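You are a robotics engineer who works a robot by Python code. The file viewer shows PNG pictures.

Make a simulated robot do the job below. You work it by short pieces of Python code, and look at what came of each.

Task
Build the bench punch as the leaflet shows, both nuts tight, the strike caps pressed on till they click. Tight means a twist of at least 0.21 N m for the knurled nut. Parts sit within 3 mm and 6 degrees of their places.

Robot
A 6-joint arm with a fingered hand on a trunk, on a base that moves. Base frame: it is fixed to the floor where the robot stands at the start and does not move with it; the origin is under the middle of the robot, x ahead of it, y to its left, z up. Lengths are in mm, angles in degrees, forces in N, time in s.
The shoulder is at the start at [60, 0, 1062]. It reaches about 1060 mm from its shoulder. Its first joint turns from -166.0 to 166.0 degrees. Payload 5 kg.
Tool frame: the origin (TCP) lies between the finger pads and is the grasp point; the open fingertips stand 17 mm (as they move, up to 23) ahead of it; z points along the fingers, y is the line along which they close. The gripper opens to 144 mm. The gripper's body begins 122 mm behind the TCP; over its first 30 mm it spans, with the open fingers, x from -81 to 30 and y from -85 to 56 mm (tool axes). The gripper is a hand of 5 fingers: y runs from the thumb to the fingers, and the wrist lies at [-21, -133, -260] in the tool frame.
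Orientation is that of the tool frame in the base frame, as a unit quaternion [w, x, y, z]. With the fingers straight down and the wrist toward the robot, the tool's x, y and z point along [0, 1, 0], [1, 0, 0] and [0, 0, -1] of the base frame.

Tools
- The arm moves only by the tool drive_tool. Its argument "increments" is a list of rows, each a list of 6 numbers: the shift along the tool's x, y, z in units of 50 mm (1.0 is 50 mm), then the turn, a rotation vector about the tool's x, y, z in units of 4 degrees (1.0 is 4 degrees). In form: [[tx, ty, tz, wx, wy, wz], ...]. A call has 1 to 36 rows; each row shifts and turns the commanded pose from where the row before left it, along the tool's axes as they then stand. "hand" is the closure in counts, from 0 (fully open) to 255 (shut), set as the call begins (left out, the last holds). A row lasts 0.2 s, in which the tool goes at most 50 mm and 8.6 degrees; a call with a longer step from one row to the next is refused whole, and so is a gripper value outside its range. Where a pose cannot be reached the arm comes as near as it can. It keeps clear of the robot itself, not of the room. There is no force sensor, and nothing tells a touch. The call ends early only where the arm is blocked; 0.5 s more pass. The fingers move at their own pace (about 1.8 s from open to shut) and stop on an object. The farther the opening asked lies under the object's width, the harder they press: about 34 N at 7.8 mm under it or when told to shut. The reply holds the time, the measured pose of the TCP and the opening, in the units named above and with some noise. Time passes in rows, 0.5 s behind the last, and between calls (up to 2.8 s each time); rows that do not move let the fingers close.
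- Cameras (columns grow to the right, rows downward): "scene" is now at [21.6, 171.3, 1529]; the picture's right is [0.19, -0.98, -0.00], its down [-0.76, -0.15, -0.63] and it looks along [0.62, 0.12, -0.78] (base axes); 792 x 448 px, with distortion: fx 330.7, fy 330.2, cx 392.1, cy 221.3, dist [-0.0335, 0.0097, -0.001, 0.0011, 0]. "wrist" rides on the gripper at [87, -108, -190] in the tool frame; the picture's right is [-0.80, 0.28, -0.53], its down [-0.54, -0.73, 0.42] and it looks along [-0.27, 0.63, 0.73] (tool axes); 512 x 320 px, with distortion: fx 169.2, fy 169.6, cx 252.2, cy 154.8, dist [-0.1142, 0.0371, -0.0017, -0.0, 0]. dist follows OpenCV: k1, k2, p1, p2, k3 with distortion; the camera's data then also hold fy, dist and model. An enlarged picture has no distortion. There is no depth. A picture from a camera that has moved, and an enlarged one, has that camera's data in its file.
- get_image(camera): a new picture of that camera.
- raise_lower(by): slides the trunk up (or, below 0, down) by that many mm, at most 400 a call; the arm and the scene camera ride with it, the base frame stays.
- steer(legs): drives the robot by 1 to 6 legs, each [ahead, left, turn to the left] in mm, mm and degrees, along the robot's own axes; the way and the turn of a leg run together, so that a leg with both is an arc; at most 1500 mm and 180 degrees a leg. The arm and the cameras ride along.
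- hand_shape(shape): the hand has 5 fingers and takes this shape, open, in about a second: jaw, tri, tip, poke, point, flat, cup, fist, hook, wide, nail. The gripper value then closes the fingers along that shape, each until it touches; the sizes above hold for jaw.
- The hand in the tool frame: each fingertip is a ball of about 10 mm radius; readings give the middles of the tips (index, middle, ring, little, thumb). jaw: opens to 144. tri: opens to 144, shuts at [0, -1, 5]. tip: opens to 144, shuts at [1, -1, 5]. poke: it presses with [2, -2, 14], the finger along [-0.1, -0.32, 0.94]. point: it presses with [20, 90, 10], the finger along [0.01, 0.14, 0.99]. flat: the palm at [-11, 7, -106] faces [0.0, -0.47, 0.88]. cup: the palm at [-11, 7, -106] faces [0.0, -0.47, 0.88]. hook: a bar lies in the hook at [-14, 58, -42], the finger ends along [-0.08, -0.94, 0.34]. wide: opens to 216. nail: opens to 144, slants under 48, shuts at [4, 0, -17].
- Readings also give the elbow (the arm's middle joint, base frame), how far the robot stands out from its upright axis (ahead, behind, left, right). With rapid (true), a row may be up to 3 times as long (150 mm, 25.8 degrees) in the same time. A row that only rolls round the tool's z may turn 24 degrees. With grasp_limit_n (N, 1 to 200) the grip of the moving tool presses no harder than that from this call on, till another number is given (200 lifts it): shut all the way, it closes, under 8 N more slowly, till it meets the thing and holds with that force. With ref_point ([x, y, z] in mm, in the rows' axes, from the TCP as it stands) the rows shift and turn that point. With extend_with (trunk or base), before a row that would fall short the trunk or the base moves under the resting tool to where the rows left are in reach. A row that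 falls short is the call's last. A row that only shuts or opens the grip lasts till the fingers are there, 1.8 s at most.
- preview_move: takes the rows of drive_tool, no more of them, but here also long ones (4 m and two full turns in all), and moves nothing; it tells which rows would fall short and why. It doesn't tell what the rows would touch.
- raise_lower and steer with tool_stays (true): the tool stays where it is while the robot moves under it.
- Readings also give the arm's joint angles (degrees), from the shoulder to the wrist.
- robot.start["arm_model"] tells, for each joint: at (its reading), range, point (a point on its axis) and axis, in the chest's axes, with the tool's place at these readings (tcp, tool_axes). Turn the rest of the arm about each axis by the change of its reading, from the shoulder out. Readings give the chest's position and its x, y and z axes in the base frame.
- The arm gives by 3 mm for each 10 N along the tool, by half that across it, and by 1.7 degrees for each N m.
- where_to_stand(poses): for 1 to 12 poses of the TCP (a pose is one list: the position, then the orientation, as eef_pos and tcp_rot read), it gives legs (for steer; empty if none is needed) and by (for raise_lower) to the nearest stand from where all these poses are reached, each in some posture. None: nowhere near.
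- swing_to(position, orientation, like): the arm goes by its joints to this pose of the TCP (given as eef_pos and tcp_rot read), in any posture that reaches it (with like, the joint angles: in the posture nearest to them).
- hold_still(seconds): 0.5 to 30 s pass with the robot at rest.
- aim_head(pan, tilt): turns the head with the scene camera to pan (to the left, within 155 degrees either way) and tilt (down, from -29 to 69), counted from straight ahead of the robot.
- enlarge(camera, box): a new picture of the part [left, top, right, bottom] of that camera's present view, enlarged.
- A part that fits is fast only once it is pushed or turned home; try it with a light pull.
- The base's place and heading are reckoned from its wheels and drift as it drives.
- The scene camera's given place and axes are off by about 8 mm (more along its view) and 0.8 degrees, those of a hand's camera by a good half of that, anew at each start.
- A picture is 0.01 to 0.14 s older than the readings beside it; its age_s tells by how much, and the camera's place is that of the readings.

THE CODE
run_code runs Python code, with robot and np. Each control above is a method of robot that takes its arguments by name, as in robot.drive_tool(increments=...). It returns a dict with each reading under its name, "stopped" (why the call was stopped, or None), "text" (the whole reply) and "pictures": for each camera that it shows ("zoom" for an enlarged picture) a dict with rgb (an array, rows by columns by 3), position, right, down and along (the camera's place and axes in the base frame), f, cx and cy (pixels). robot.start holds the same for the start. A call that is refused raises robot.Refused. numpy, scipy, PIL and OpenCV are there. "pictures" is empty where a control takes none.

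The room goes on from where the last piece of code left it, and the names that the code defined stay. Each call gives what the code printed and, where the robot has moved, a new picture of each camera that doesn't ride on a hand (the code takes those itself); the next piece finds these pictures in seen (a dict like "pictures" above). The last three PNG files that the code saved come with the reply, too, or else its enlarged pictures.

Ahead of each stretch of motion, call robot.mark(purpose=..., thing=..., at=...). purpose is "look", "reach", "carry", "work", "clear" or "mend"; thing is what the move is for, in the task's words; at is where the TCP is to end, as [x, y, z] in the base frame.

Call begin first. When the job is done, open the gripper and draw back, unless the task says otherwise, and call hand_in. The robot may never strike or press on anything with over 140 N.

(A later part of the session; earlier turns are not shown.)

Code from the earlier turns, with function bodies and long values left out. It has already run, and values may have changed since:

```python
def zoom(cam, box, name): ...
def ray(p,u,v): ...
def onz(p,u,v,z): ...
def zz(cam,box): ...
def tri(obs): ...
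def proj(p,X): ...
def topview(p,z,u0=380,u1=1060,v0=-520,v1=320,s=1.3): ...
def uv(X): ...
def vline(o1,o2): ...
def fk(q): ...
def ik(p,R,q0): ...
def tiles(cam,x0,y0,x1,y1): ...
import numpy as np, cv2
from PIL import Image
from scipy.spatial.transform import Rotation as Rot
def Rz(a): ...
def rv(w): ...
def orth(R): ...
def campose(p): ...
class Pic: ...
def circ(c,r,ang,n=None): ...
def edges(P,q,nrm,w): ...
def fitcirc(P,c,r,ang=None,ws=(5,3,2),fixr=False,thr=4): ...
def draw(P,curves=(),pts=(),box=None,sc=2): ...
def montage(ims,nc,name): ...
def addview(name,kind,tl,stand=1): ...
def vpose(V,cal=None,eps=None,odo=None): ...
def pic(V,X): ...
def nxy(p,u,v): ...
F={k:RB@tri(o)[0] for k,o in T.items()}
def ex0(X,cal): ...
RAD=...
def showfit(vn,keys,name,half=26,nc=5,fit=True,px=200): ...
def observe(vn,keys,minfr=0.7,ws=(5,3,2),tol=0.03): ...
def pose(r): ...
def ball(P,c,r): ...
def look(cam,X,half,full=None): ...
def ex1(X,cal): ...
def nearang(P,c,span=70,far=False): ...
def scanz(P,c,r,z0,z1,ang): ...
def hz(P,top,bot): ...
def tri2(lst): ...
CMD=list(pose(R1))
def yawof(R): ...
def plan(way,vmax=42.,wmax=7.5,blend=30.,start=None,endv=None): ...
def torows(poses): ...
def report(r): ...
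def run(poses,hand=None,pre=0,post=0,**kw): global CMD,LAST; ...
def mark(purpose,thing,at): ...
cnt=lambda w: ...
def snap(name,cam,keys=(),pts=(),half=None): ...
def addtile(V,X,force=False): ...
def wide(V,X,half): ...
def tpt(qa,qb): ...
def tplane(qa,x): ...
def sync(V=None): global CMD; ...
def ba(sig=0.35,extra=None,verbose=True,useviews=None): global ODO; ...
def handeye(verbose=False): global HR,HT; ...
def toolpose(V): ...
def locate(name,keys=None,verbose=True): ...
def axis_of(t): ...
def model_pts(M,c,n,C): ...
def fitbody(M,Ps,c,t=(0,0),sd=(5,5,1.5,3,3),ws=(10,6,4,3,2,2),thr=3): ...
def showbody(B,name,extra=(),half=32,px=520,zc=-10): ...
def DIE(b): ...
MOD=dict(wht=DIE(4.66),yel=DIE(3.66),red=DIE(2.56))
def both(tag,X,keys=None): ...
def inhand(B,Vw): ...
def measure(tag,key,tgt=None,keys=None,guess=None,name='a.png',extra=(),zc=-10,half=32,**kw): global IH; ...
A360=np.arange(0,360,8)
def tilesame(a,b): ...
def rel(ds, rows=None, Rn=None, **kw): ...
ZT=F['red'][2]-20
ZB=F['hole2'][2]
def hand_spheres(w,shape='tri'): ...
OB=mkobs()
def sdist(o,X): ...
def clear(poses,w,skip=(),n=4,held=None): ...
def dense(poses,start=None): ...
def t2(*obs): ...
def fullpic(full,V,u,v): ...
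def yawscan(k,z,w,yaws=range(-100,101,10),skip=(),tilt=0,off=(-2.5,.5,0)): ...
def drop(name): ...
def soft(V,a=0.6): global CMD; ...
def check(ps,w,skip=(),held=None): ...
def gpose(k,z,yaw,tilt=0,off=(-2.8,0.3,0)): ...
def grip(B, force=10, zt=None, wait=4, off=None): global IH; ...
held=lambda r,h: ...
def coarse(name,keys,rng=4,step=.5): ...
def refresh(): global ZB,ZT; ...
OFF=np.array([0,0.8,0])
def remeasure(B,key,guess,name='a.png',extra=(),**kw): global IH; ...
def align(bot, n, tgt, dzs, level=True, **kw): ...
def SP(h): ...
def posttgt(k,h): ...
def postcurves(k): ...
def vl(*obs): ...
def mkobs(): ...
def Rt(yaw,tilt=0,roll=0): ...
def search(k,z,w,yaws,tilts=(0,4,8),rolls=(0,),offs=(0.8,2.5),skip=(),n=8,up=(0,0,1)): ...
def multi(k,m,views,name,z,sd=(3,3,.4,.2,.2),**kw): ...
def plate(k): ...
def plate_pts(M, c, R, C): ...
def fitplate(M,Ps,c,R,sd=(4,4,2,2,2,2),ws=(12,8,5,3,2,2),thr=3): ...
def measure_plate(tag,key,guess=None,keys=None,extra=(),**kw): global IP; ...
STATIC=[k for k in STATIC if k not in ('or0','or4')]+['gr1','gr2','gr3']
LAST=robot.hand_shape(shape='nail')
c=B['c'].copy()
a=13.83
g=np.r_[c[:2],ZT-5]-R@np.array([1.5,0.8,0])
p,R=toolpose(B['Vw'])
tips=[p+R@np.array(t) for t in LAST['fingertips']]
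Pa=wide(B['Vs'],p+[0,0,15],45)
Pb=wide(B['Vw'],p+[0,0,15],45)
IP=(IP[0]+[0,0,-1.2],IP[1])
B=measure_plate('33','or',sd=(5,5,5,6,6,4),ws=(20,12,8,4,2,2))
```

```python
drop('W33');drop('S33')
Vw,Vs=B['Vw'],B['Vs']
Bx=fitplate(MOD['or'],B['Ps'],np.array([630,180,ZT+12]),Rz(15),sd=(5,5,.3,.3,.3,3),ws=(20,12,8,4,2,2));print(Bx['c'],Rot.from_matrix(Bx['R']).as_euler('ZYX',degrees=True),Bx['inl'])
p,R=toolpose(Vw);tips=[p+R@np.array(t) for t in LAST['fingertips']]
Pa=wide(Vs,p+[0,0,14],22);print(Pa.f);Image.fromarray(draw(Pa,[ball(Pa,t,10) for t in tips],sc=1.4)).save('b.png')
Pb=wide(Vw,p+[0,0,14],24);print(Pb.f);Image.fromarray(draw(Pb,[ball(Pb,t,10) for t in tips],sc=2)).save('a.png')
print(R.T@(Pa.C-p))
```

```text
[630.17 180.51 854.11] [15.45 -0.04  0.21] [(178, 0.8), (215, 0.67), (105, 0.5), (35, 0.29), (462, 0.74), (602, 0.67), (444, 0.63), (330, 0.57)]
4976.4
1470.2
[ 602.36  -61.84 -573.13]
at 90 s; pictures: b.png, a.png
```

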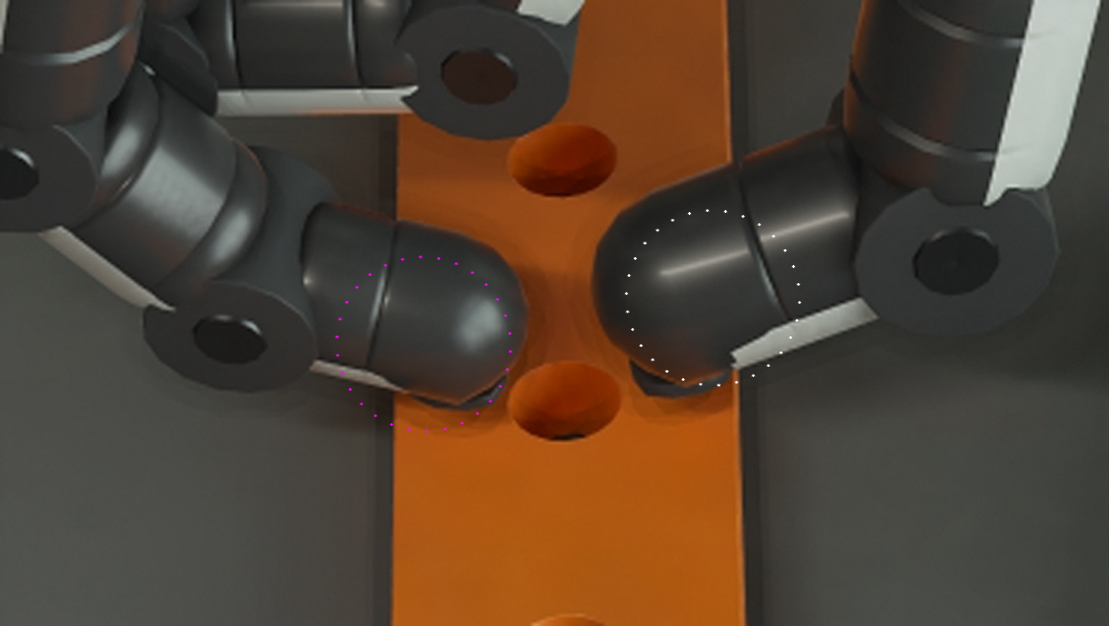

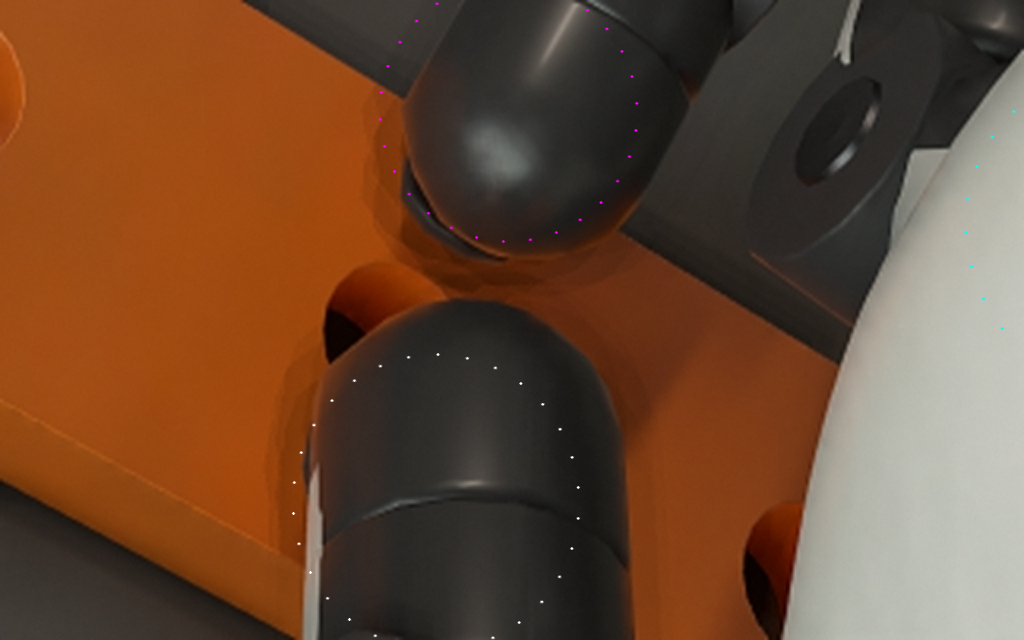

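```python
c=Bx['c'].copy();a=15.45;R=Rt(a+90);g=np.r_[c[:2],ZT-6.3]-R@np.array([2.8,-0.5,0])
mark('mend','orange plate',g)
g1=np.r_[g[:2],CMD[0][2]+1]
run([(g1,R)]*4+[(g+[0,0,10],R),(g+[0,0,3],R),(g,R)],hand=cnt(50),grasp_limit_n=28)
run([],pre=1,hand=255)
B=measure_plate('34','or',guess=(c,Rz(a)),sd=(5,5,3,3,3,3),ws=(12,8,4,2,2))
p,R=toolpose(B['Vw']);tips=[p+R@np.array(t) for t in LAST['fingertips']]
Pa=wide(B['Vs'],p+[0,0,15],30);Image.fromarray(draw(Pa,[ball(Pa,t,10) for t in tips],sc=1.4)).save('b.png')
Pb=wide(B['Vw'],p+[0,0,15],35);Image.fromarray(draw(Pb,[ball(Pb,t,10) for t in tips],sc=2)).save('a.png')
```

```text
t 92.3 tcp [631.52 182.9  835.7 ] yaw 105.2 err [-1.22  1.16 -0.36] [ 0.01  0.11 -0.21] width 49.9 stopped None q [-23.2, 38.3, 0.0, 73.6, 17.2, 80.3, -120.4]
   tips [[1.5, 35.0, -13.2], [-12.1, -4.8, -67.2], [-35.2, -9.5, -78.0], [-52.2, -12.0, -88.4], [0.5, -37.1, -15.8]]
t 93.8 tcp [631.18 183.54 836.5 ] yaw 105.2 err [-1.55  1.8   0.44] [-0.11  0.01 -0.21] width 33.0 stopped None q [-23.2, 38.3, 0.0, 73.7, 17.1, 80.2, -120.3]
   tips [[3.1, 26.0, -16.0], [-12.1, -6.8, -76.0], [-34.0, -10.6, -86.3], [-50.5, -10.2, -95.3], [1.9, -28.7, -18.6]]
W34 eps [-0.49 -0.21 -1.05 -0.01  0.   -0.04] {'gr4': 0.8, 'gr1': 0.2, 'gr2': 0.3, 'gr3': 0.3}
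S34 eps [-0.16 -0.16  0.04  0.    0.    0.02] {'long1': 0.0, 'nut1': 0.2, 'postL': 0.0, 'pR': 0.1, 'gr0': 0.3, 'gr4': 0.1, 'yelIn': 0.1, 'redIn': 0.1, 'gr1': 0.1, 'gr2': 0.2, 'gr3': 0.2}
tool [632.12 181.42 835.95] vs cmd [-0.61 -0.32 -0.11] | plate [630.16 180.39 854.41] dir 15.47 tilt [ 0.36 -1.35] inl [(207, 0.64), (224, 0.61), (102, 0.62), (31, 0.65), (407, 0.91), (550, 0.85), (485, 0.81), (401, 0.75)] sd [0.02 0.01 0.03 0.07 0.03 0.01] | in hand [  2.17  -0.52 -18.45]
at 94 s; pictures: scene, b.png, a.png
```

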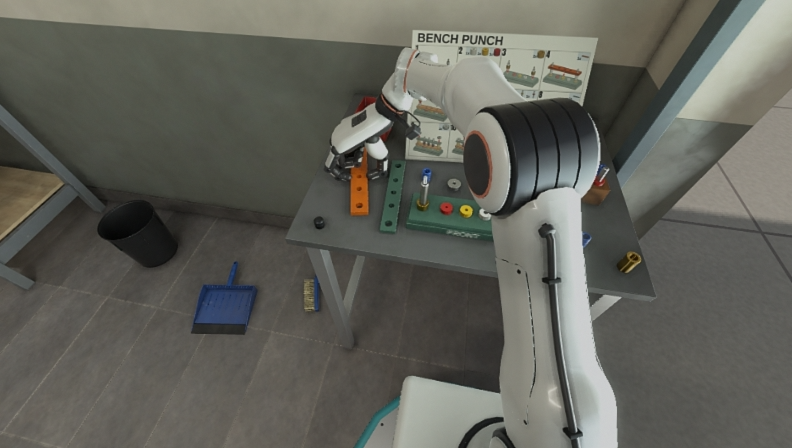

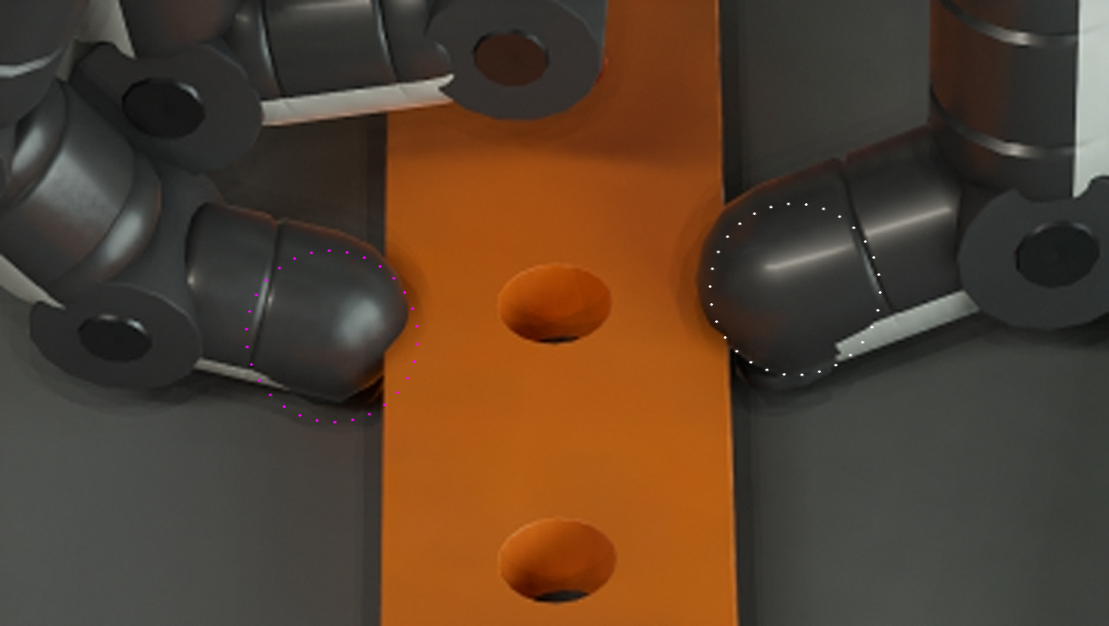

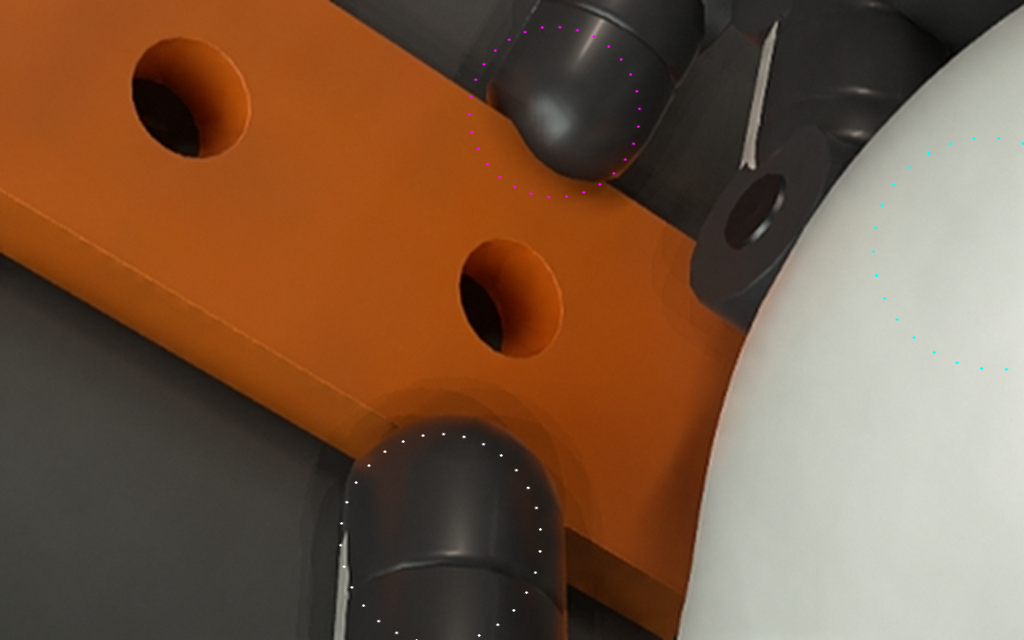

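```python
drop('W34');drop('S34')
mark('carry','orange plate',CMD[0]+[0,0,9]);rel([[0,0,0]]*4+[[0,0,1.5],[0,0,3.5],[0,0,6],[0,0,9]],post=3)
B=measure_plate('35','or',sd=(5,5,5,6,6,4),ws=(20,12,8,4,2,2))
p,R=toolpose(B['Vw']);tips=[p+R@np.array(t) for t in LAST['fingertips']]
Pa=wide(B['Vs'],p+[0,0,15],30);Image.fromarray(draw(Pa,[ball(Pa,t,10) for t in tips],sc=1.4)).save('c.png')
```

```text
t 96.4 tcp [630.93 182.88 845.5 ] yaw 105.2 err [-1.8   1.14  0.44] [-0.11  0.01 -0.21] width 32.3 stopped None q [-23.2, 37.9, 0.0, 73.2, 16.6, 81.2, -120.1]
   tips [[4.3, 26.4, -16.2], [-12.1, -2.9, -84.3], [-35.3, -6.1, -92.8], [-51.8, -8.0, -100.0], [1.9, -28.7, -18.6]]
W35 eps [-0.66  0.2  -0.38  0.    0.01 -0.07] {'gr0': 0.5, 'gr4': 0.9, 'gr1': 0.3, 'gr2': 0.9, 'gr3': 0.2}
S35 eps [-0.12 -0.31 -0.04  0.    0.    0.02] {'long1': 0.0, 'nut1': 0.2, 'postL': 0.1, 'pR': 0.0, 'gr0': 0.1, 'gr4': 0.1, 'yelIn': 0.1, 'redIn': 0.1, 'gr1': 0.1, 'gr2': 0.2, 'gr3': 0.2}
tool [632.16 181.31 844.68] vs cmd [-0.57 -0.43 -0.39] | plate [629.67 179.91 862.61] dir 16.27 tilt [-0.21 -1.3 ] inl [(204, 0.71), (228, 0.63), (99, 0.47), (30, 0.27), (409, 0.91), (557, 0.85), (480, 0.84), (395, 0.8)] sd [0.02 0.01 0.02 0.05 0.02 0.01] | in hand [  2.78  -0.72 -17.92]
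at 96 s; pictures: scene, a.png, b.png, c.png
```

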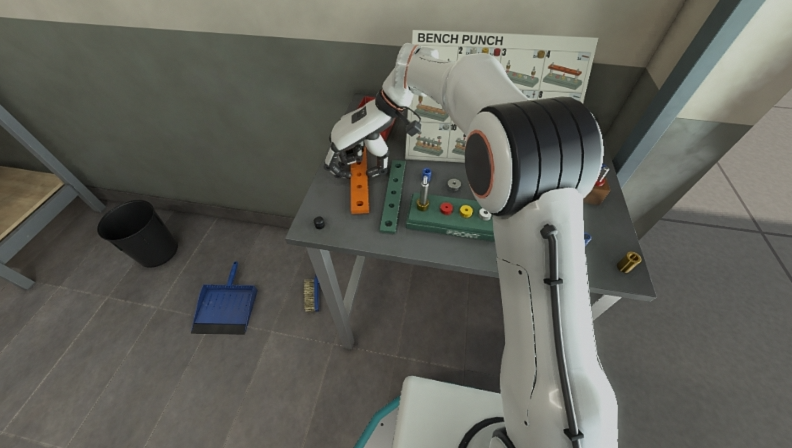

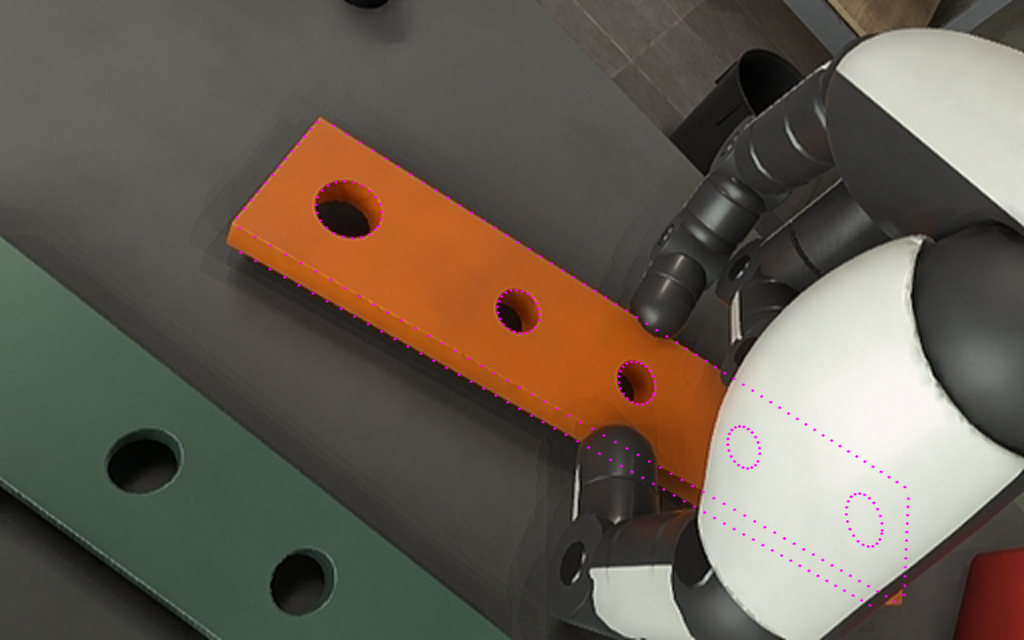

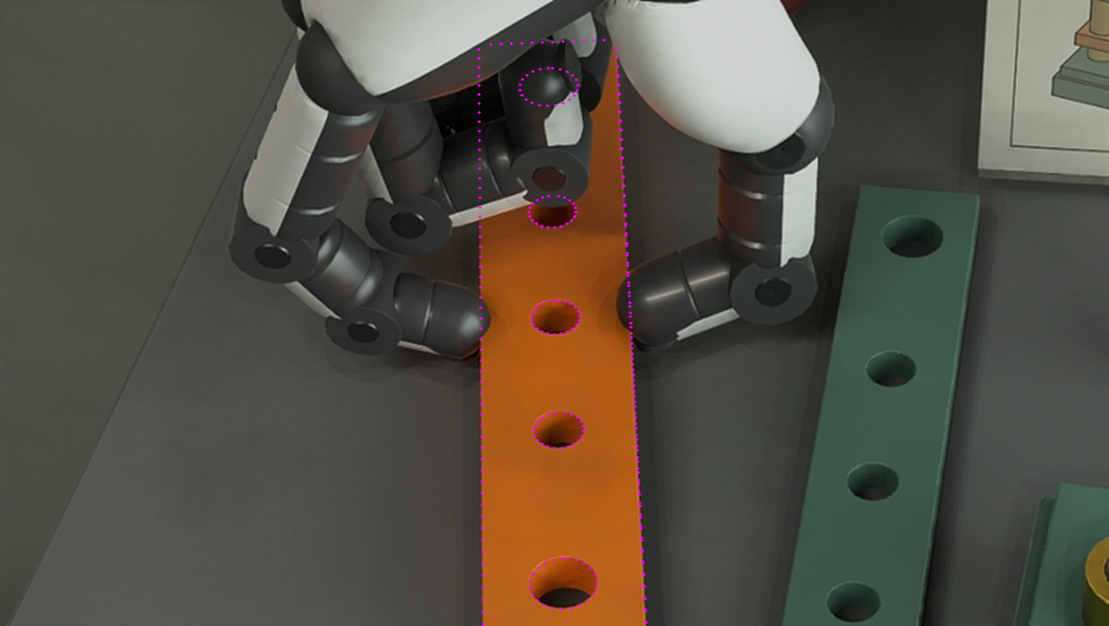

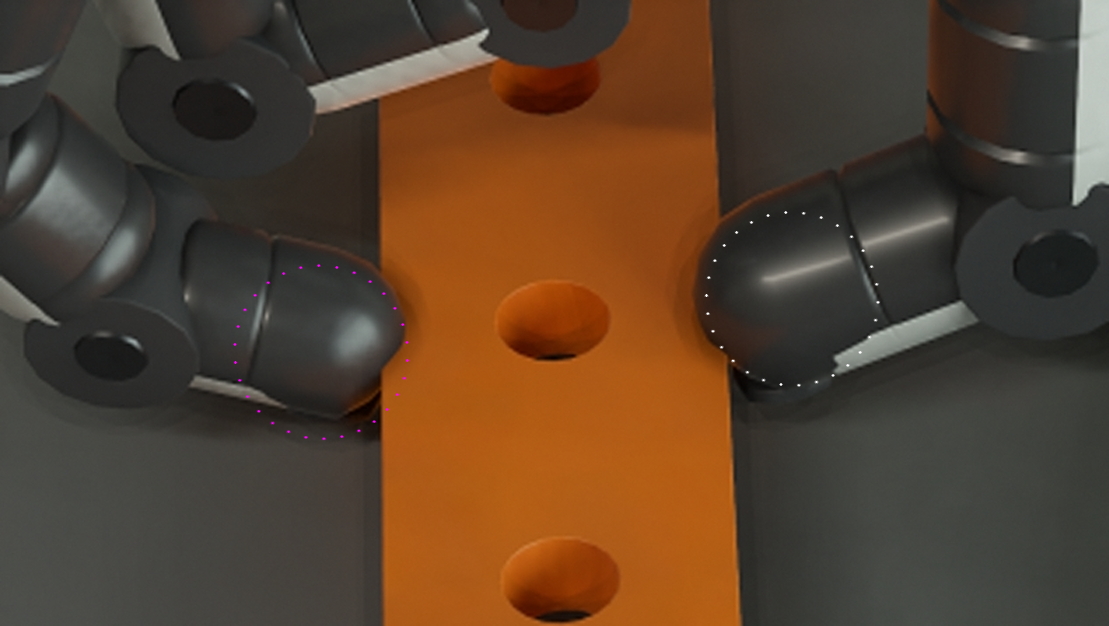

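```python
drop('W35');drop('S35');soft(B['Vw'],0.6)
dirP=np.degrees(np.arctan2(*(F['postR']-F['postL'])[[1,0]]));PC0=(F['postR']+F['postL'])/2;print(dirP,PC0,F['hole2'])
def plate_goal(h,H,d=(0,0),da=0):
    R=Rz(dirP+da)@IP[1].T;return np.r_[PC0[:2]+d,ZB+h+H]-R@IP[0],R
def plate_held(M): return np.array([np.r_[IP[0]+IP[1]@np.array([x,y,-M['h']/2]),M['h']/2] for x in np.arange(-109,110,10.9) for y in (-M['w']+M['h']/2,0,M['w']-M['h']/2)])
g,R=plate_goal(94,12);p,R0=CMD;print(g,yawof(R))
ps=plan([(p+[0,0,70],R0),(np.r_[p[:2]+[-12,-30],985],Rt(88)),(np.r_[g[:2],985],R),(g,R)],blend=25,vmax=34,wmax=6.5)
check(ps,33,skip=['or'],held=plate_held(MOD['or']))
mark('carry','orange plate',g);run(ps,post=2)
del OB['or']
def bothposts(): return [np.vstack([circ(posttgt(k,72.3),8,A360) for k in ('postL','postR')]+[circ(F[k],4,A360[::2]) for k in ('postL','postR')])]
def plate_err(B,h):
    H=B['M']['h'];out=[]
    for x,k in ((-95,'postL'),(95,'postR')): out.append(B['c']+B['R']@np.array([x,0,-H])-posttgt(k,h))
    print('left hole - post',out[0],' right hole - post',out[1]);return out
B=measure_plate('36','or',extra=bothposts());plate_err(B,74)
```

```text
-89.32853078600712 [548.36 -83.87 962.19] [548.29 -83.97 872.26]
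[548.66 -86.48 960.3 ] -0.22831927625530976
21 rows; clearance [('postLs', 4.0), ('postRs', 4.0), ('postL', 20.0), ('postR', 20.0)] | every row is in reach
t 101.9 tcp [548.   -86.26 960.9 ] yaw -0.3 err [-0.66  0.22  0.6 ] [-0.13 -0.26 -0.06] width 32.1 stopped None q [-14.9, -16.9, 0.0, 124.7, -25.3, 44.1, 12.4]
   tips [[4.3, 26.4, -16.2], [-12.1, -2.9, -84.3], [-35.3, -6.1, -92.8], [-51.8, -8.0, -100.0], [3.3, -29.7, -17.7]]
W36 eps [ 0.37  0.36 -0.57 -0.03 -0.03 -0.  ] {'long1': 0.1, 'gr0': 0.0, 'gr4': 0.2, 'yelIn': 0.2, 'redIn': 0.2, 'gr1': 0.1, 'gr2': 0.2, 'gr3': 0.4}
S36 eps [ 0.14 -0.08  0.04 -0.    0.01  0.01] {'long1': 0.0, 'gr0': 0.1, 'gr4': 0.1, 'whtIn': 0.1, 'yelIn': 0.1, 'redIn': 0.1, 'gr1': 0.1, 'gr2': 0.2, 'gr3': 0.1}
tool [548.42 -85.04 960.98] vs cmd [-0.24  1.45  0.67] | plate [548.46 -82.06 978.58] dir -90.58 tilt [-0.06  0.16] inl [(210, 0.74), (225, 0.7), (101, 0.65), (27, 0.7), (338, 0.76), (467, 0.77), (458, 0.78), (312, 0.77)] sd [0.03 0.02 0.03 0.03 0.04 0.03] | in hand [  3.16  -0.31 -17.57]
left hole - post [ 2.19  1.77 20.06]  right hole - post [-1.96  1.79 20.58]
at 102 s; pictures: scene, a.png, b.png
```

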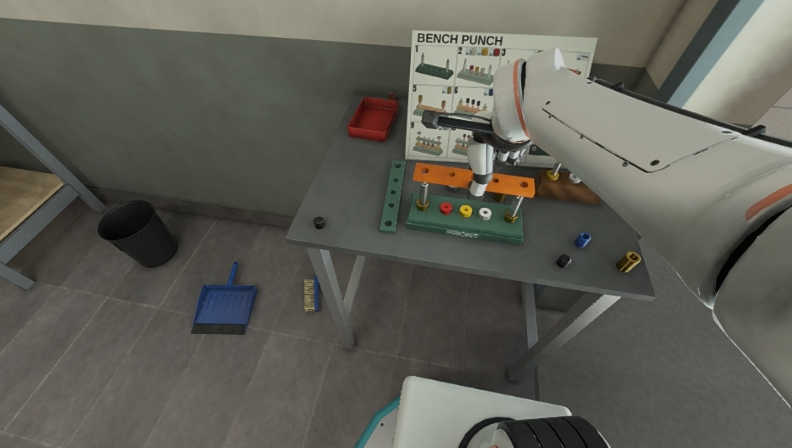

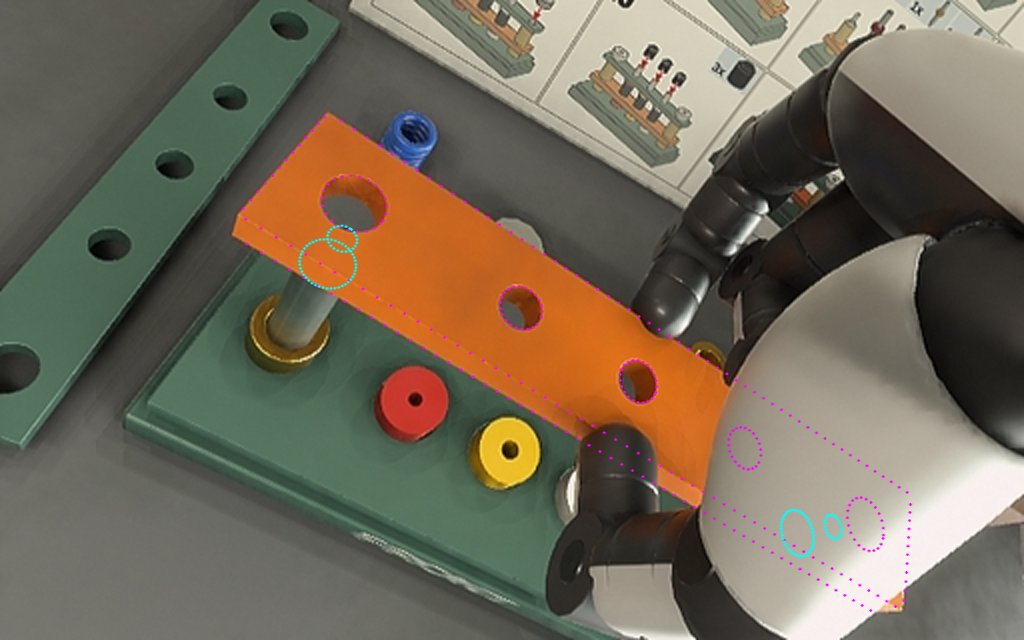

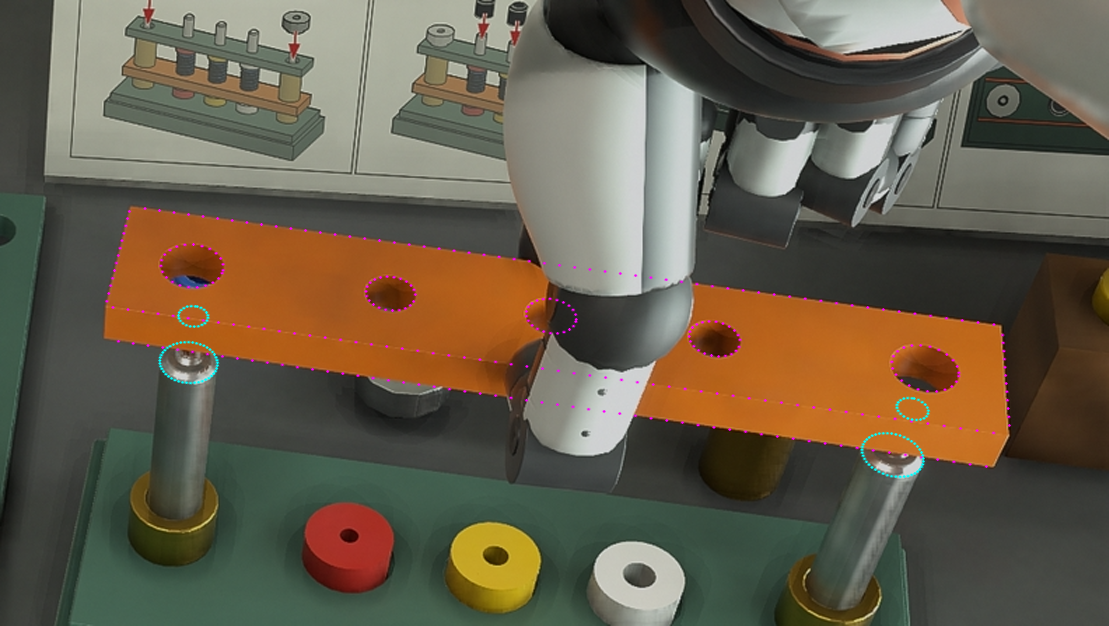

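```python
def align_plate(B,hs,d=(0,0),**kw):
    p,R=CMD;H=B['M']['h'];Q=Rz(dirP)@B['R'].T
    return run([(np.r_[PC0[:2]+d,ZB+h+H]+Q@(p-B['c']),Q@R) for h in hs],**kw)
drop('W36');drop('S36')
mark('carry','orange plate',CMD[0]+[0,0,-77])
align_plate(B,[92,87,80,76.5],d=(-0.3,0),post=2)
B=measure_plate('37','or',extra=bothposts());plate_err(B,74)
```

```text
t 103.2 tcp [548.75 -86.56 944.5 ] yaw 0.6 err [0.42 1.69 2.03] [ 0.38 -0.07 -0.4 ] width 32.1 stopped None q [-13.8, -16.3, 0.0, 126.7, -22.5, 40.6, 10.8]
   tips [[4.3, 26.4, -16.2], [-12.1, -2.9, -84.3], [-35.3, -6.1, -92.8], [-51.8, -8.0, -100.0], [3.3, -29.7, -17.7]]
W37 eps [-0.71  1.04  0.6   0.04 -0.01 -0.04] {'long1': 0.3, 'nut1': 0.2, 'postL': 0.4, 'gr0': 0.5, 'gr4': 0.1, 'yelIn': 0.2, 'redIn': 0.1, 'gr1': 0.3, 'gr2': 0.4, 'gr3': 0.4}
S37 eps [-0.19 -0.07  0.02  0.01 -0.01  0.01] {'long1': 0.1, 'postL': 0.2, 'gr0': 0.1, 'gr4': 0.1, 'whtIn': 0.3, 'yelIn': 0.1, 'redIn': 0.1, 'gr1': 0.1, 'gr2': 0.1, 'gr3': 0.2}
tool [547.9  -87.33 943.61] vs cmd [-0.43  0.92  1.14] | plate [548.17 -84.55 960.64] dir -89.66 tilt [-0.12 -0.19] inl [(208, 0.7), (228, 0.73), (103, 0.64), (28, 0.89), (356, 0.68), (473, 0.76), (478, 0.79), (344, 0.82)] sd [0.03 0.02 0.03 0.03 0.05 0.02] | in hand [  3.07  -0.07 -16.99]
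left hole - post [ 0.39 -0.64  2.69]  right hole - post [-0.72 -0.63  2.07]
at 103 s; pictures: scene, a.png, b.png
```

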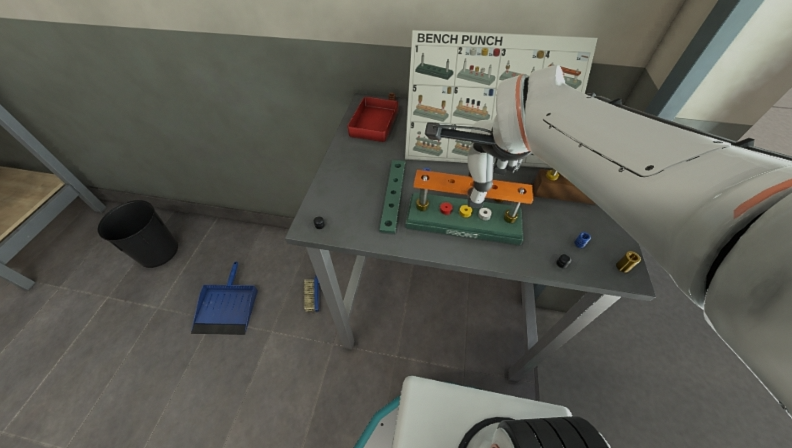

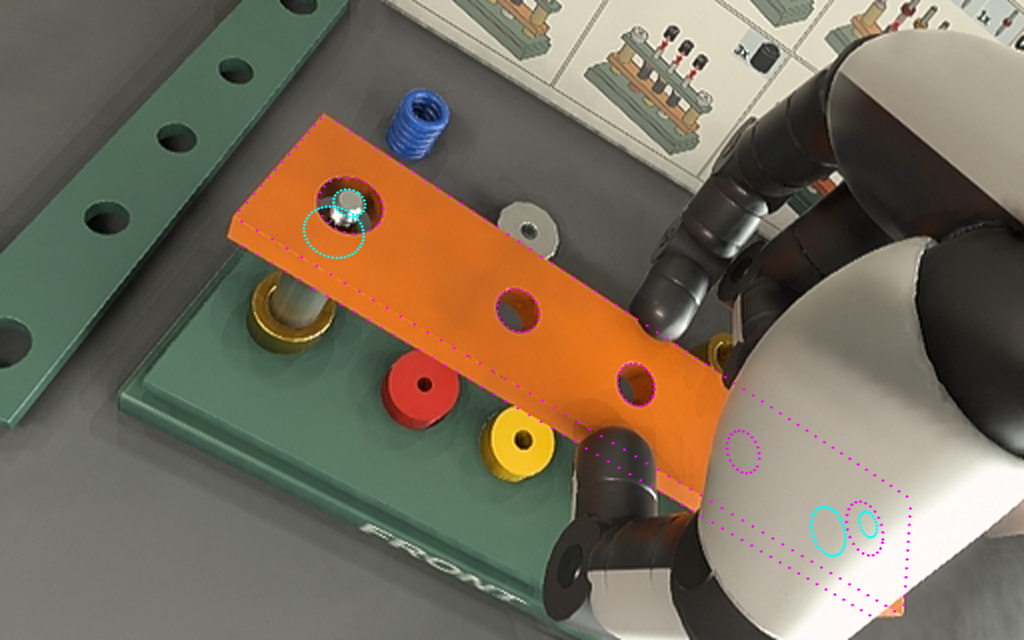

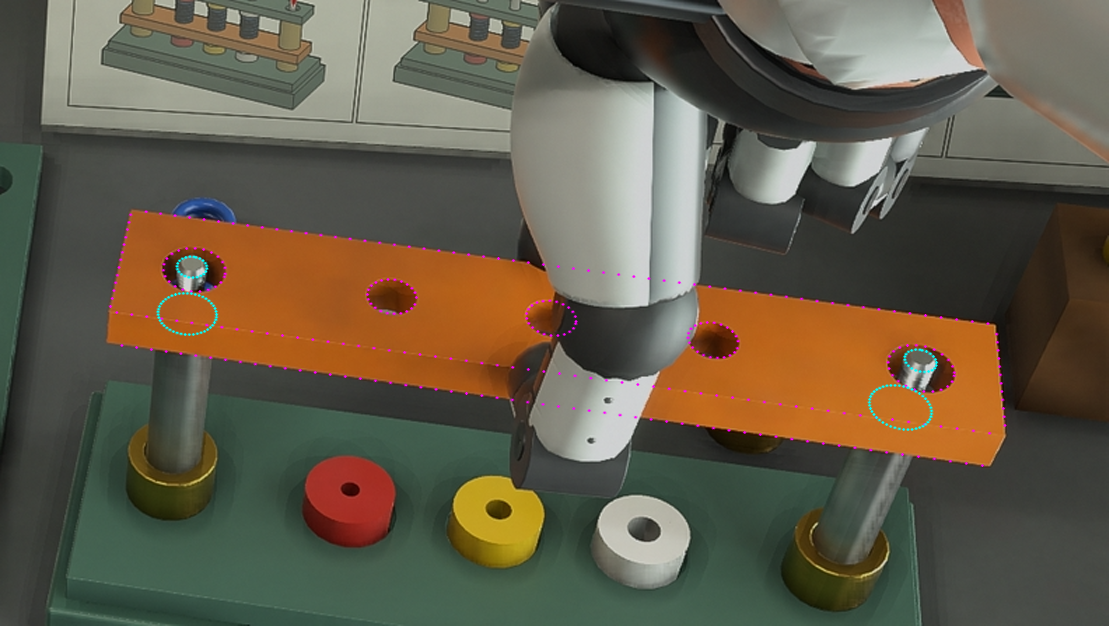

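```python
drop('W37');drop('S37')
align_plate(B,[75.5,73,69,65],d=(-0.1,-0.05),post=1)
B=measure_plate('38','or',extra=bothposts());plate_err(B,74)
```

```text
t 104.3 tcp [547.61 -85.93 932.5 ] yaw 1.3 err [-0.8   1.75  1.4 ] [ 0.38 -0.32 -0.06] width 32.1 stopped None q [-13.8, -15.8, 0.0, 127.8, -22.1, 38.7, 11.3]
   tips [[4.3, 26.4, -16.2], [-12.1, -2.9, -84.3], [-35.3, -6.1, -92.8], [-51.8, -8.0, -100.0], [3.3, -29.7, -17.7]]
W38 eps [ 0.43 -0.12 -0.48 -0.05 -0.03 -0.06] {'long1': 0.3, 'nut1': 0.3, 'postL': 0.6, 'gr0': 0.4, 'gr4': 0.2, 'yelIn': 0.3, 'redIn': 0.4, 'gr1': 0.2, 'gr2': 0.2, 'gr3': 0.4}
S38 eps [-0.1   0.01 -0.07  0.   -0.    0.02] {'long1': 0.0, 'postL': 0.2, 'gr0': 0.2, 'gr4': 0.1, 'whtIn': 0.1, 'yelIn': 0.0, 'redIn': 0.1, 'postR': 0.2, 'gr1': 0.1, 'gr2': 0.1, 'gr3': 0.3}
tool [547.88 -86.31 932.71] vs cmd [-0.53  1.37  1.6 ] | plate [547.81 -83.59 950.44] dir -89.16 tilt [-0.5  -0.26] inl [(206, 0.67), (224, 0.64), (102, 0.55), (29, 0.72), (364, 0.72), (486, 0.84), (483, 0.8), (350, 0.83)] sd [0.03 0.01 0.04 0.03 0.05 0.03] | in hand [  3.02  -0.41 -17.68]
left hole - post [-0.72  0.32 -7.41]  right hole - post [-0.17  0.35 -8.24]
at 104 s; pictures: scene, a.png, b.png
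```

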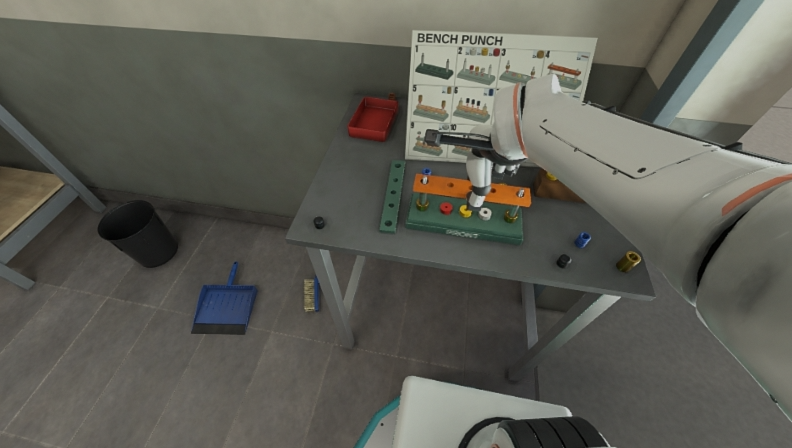

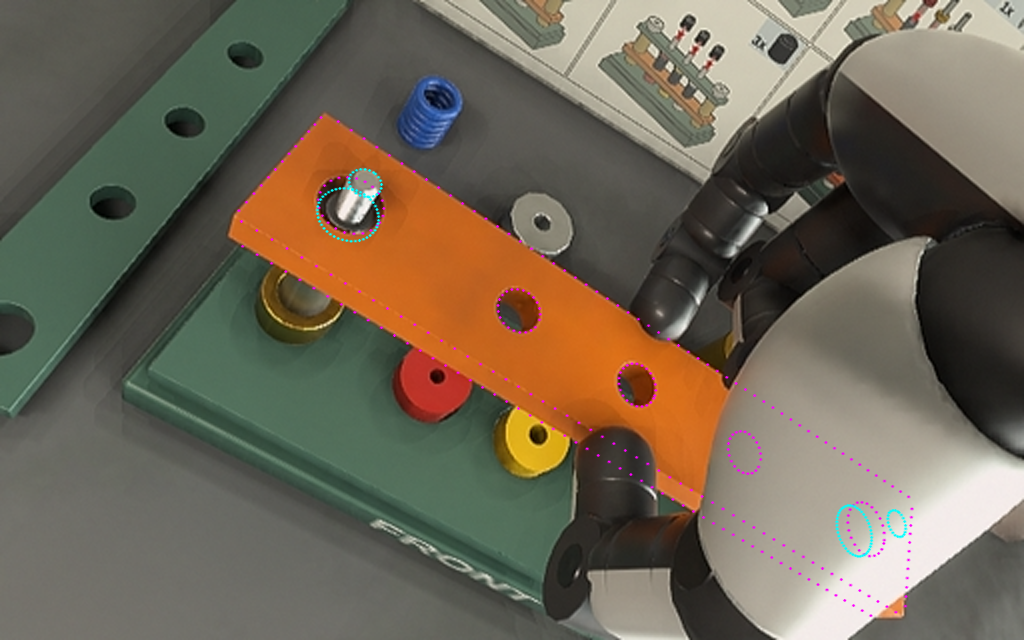

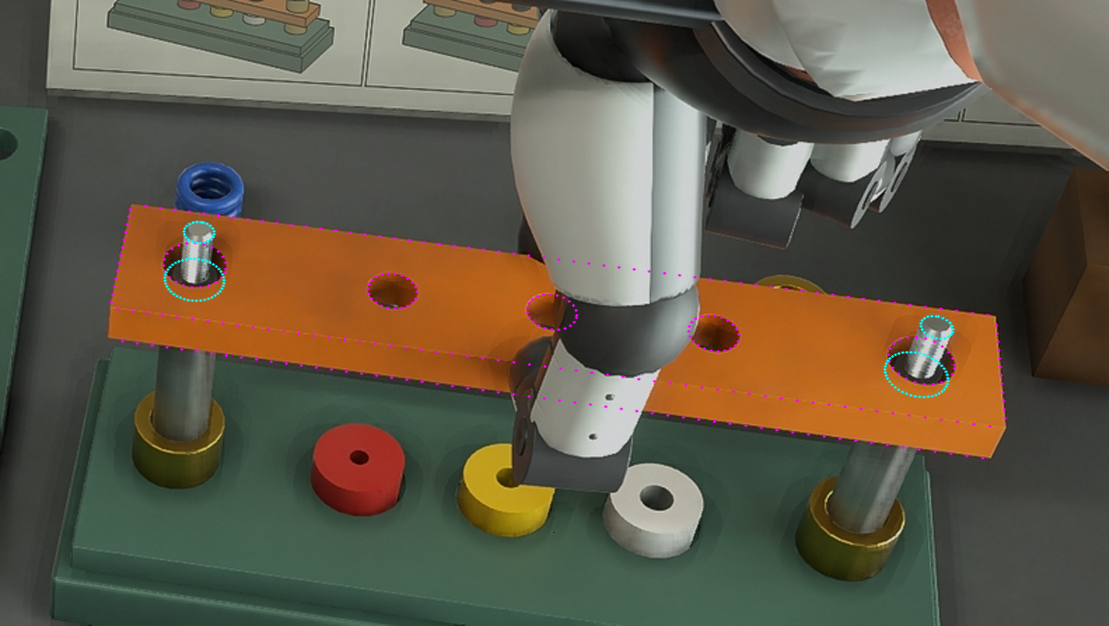

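```python
drop('W38');drop('S38')
align_plate(B,[60,49,37,26,19,16.2],d=(-0.1,0),post=1)
B=measure_plate('39','or',extra=bothposts());plate_err(B,16)
```

```text
t 105.8 tcp [548.99 -87.37 881.7 ] yaw 1.1 err [0.31 0.68 0.56] [ 0.06 -0.09 -0.04] width 32.2 stopped None q [-14.1, -12.0, 0.0, 131.7, -24.0, 30.9, 17.5]
   tips [[4.3, 26.4, -16.2], [-12.1, -2.9, -84.3], [-35.3, -6.1, -92.8], [-51.8, -8.0, -100.0], [3.8, -28.6, -18.3]]
W39 eps [ 0.87  1.22 -0.18  0.02  0.06  0.03] {'long1': 0.1, 'nut1': 0.1, 'postL': 1.2, 'gr0': 0.0, 'gr4': 0.3, 'gr1': 0.1, 'gr2': 0.2, 'gr3': 0.3}
S39 eps [-0.01 -0.05 -0.01  0.01  0.01 -0.  ] {'nut1': 0.2, 'postL': 0.1, 'gr0': 0.1, 'gr4': 0.2, 'postR': 0.1, 'gr1': 0.1, 'gr2': 0.1, 'gr3': 0.1}
tool [548.57 -86.7  882.86] vs cmd [-0.11  1.35  1.71] | plate [548.7  -83.84 900.31] dir -89.20 tilt [-0.22 -0.06] inl [(181, 0.78), (227, 0.85), (109, 0.82), (35, 0.57), (375, 0.82), (477, 0.86), (473, 0.83), (356, 0.77)] sd [0.03 0.01 0.04 0.03 0.05 0.03] | in hand [  2.96  -0.37 -17.44]
left hole - post [0.18 0.03 0.14]  right hole - post [ 0.59  0.06 -0.04]
at 106 s; pictures: scene, a.png, b.png
```

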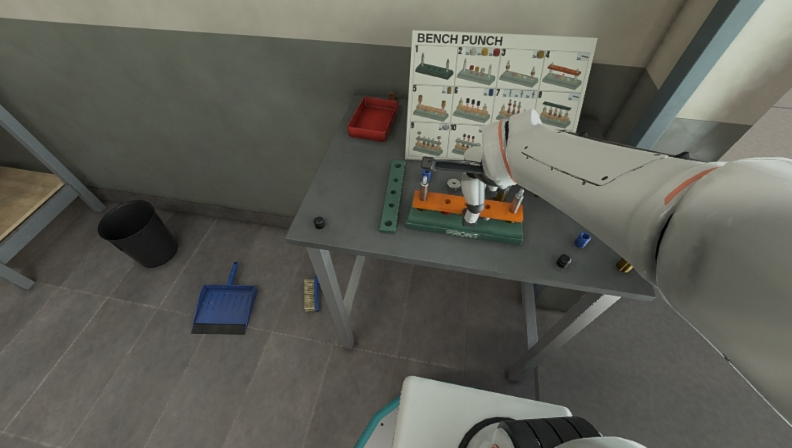

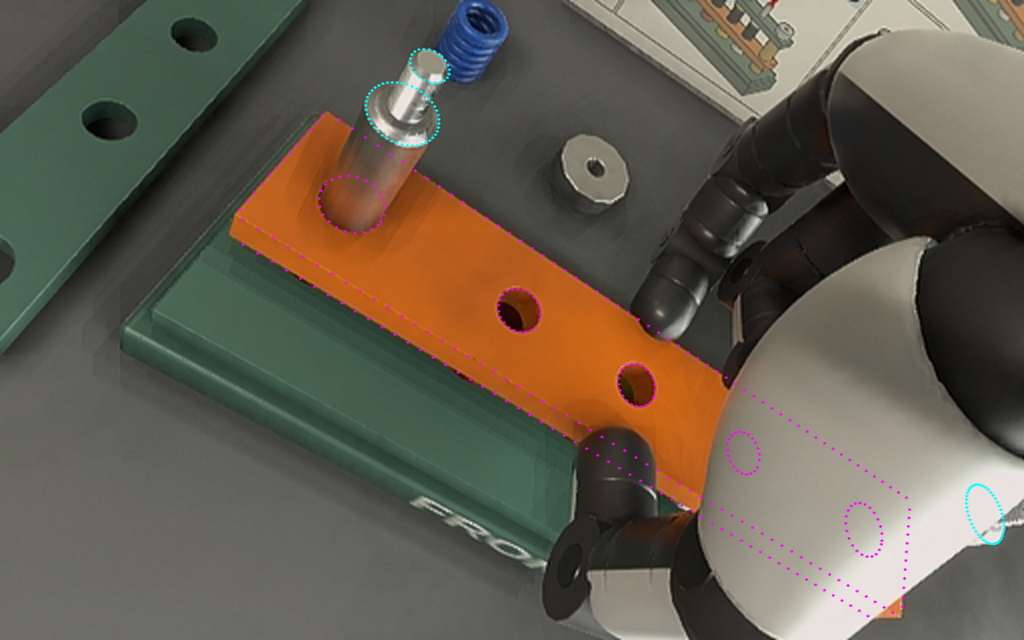

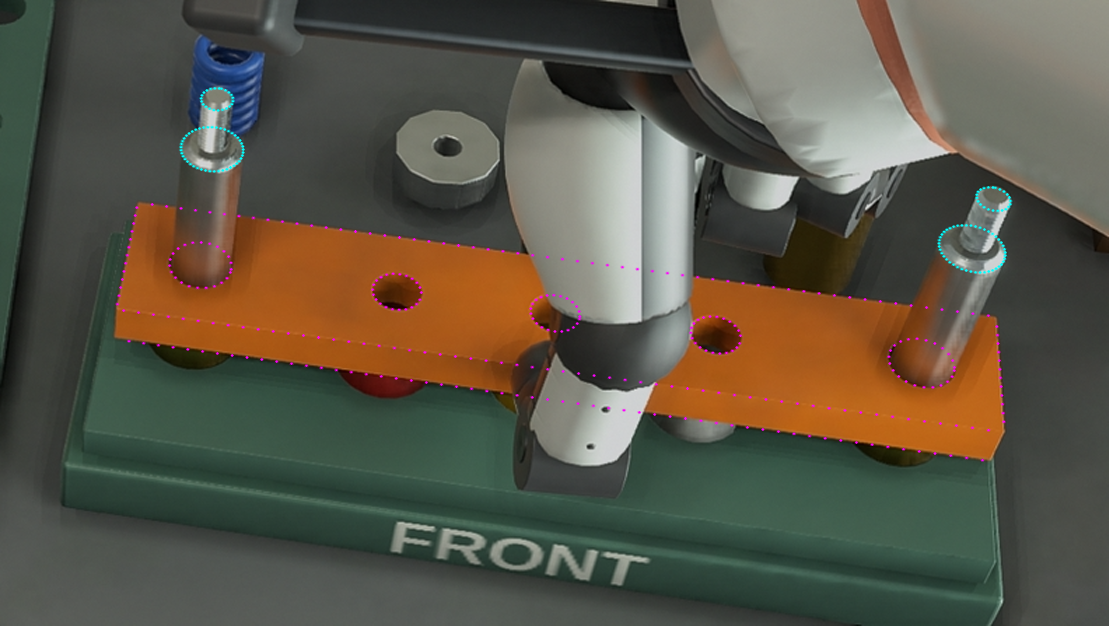

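```python
drop('W39');drop('S39');soft(B['Vw'],0.7)
ORC=B['c'].copy();ORR=B['R'].copy()
OB['orIn']=('box',ORC-[0,0,6],np.array([115,20,6]),Rz(dirP))
for k,x in (('o1',-42),('o2',0),('o3',42)): F[k]=ORC+ORR[:,0]*x;RAD[k]=6.48
STATIC=[k for k in STATIC if k not in ('whtIn','yelIn','redIn','long2')]+['o1','o2','o3']
p,R0=CMD
mark('clear','orange plate',np.r_[p[:2],995]);rel([[0,0,0]]*2,hand=cnt(52))
run(plan([(p+[0,0,50],R0),(np.r_[p[:2]+[15,-5],998],Rt(10))],blend=20))
LAST=robot.hand_shape(shape='tri');report(LAST)
yawscan('long2',ZT+32,38,yaws=range(30,81,10),off=OFF)
g,R=gpose('long2',ZT+32.5,60,off=(0,2,0))
ps=plan([(np.r_[g[:2],985],R),(g,R)],blend=20,wmax=6.5)
check(ps,38,skip=['long2']);print(clear(dense(ps[:5]),144,skip=['long2']),clear(dense(ps[:8]),90,skip=['long2']))
```

```text
t 107.5 tcp [547.62 -86.74 880.7 ] yaw 1.1 err [-0.98  0.37 -1.64] [-0.08 -0.04 -0.07] width 51.6 stopped None q [-14.2, -12.0, 0.0, 131.9, -24.3, 30.8, 18.0]
   tips [[1.2, 36.3, -13.1], [-12.0, -5.1, -68.2], [-35.2, -10.2, -78.9], [-51.9, -10.1, -88.9], [1.3, -36.7, -15.2]]
t 108.8 tcp [562.02 -90.85 996.7 ] yaw 10.0 err [-1.58  1.25 -1.3 ] [ 0.23 -0.12 -0.04] width 51.2 stopped None q [-9.9, -16.3, 0.0, 119.5, -12.0, 46.3, -12.0]
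   tips [[1.2, 36.3, -13.1], [-11.6, -4.9, -67.5], [-35.2, -10.2, -78.9], [-51.7, -11.3, -87.9], [1.3, -36.7, -15.2]]
t 109.7 tcp [561.96 -91.17 996.3 ] yaw 10.0 err [-1.64  0.94 -1.7 ] [ 0.25  0.04 -0.04] width 131.1 stopped None q [-9.8, -16.3, 0.0, 119.5, -11.9, 46.3, -11.9]
   tips [[9.0, 79.9, 5.2], [-12.2, 72.8, 5.1], [-35.2, -10.2, -78.9], [-51.7, -11.3, -87.9], [1.5, -80.8, 3.6]]
long2 30:base 4 | 40:base 7 | 50:base 11 | 60:base 16 | 70:base 22 | 80:base 26
12 rows; clearance [('base', 15.8), ('orIn', 31.8), ('postRs', 32.3), ('postR', 40.0)] | every row is in reach
[('postRs', 13.6), ('postR', 28.4), ('orIn', 74.2), ('sR', 86.2)] [('postRs', 14.6), ('postR', 28.7), ('orIn', 72.3), ('sR', 85.3)]
at 111 s; pictures: scene
```

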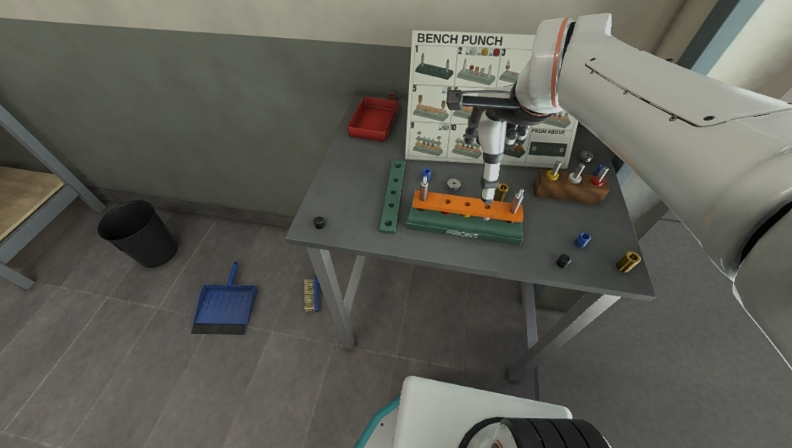

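```python
mark('reach','long spacer',g);run(ps,hand=cnt(36),post=2)
B=measure('40','long2',guess=F['long2'],zc=-16,half=36)
```

```text
t 114.1 tcp [ 633.37 -164.81  871.6 ] yaw 60.0 err [-0.79  0.01 -3.26] [-0.04  0.16  0.04] width 35.5 stopped None q [11.2, 13.7, 0.0, 105.0, 25.2, 66.0, -112.2]
   tips [[12.5, 28.1, 5.1], [-11.9, 28.4, 5.7], [-35.2, -10.2, -78.9], [-51.3, -12.3, -88.2], [0.7, -28.6, 3.8]]
W40 eps [ 0.88  0.13 -0.29 -0.04 -0.05  0.02] {'nut1': 0.1, 'gr0': 0.1, 'gr4': 0.2, 'postR': 0.2, 'gr1': 0.1, 'gr2': 0.0, 'o1': 0.2, 'o2': 0.7, 'o3': 1.6}
S40 eps [ 0.23 -0.03 -0.05 -0.01  0.02  0.01] {'long1': 0.2, 'nut1': 0.1, 'postL': 0.1, 'pY': 0.2, 'pR': 0.1, 'gr0': 0.1, 'gr4': 0.1, 'postR': 0.2, 'gr1': 0.1, 'gr2': 0.1, 'gr3': 0.1, 'o1': 0.1, 'o2': 0.4, 'o3': 0.5}
tool [ 634.19 -166.38  873.3 ] vs cmd [ 0.03 -1.57 -1.57] | top [ 635.46 -163.05  880.99] tilt [-0.53 -0.15] inl [0.8, 0.57] sd [0.05 0.02 0.07 0.09 0.06] | in hand [ 0.57  3.53 -7.69]
at 114 s; pictures: scene, a.png
```

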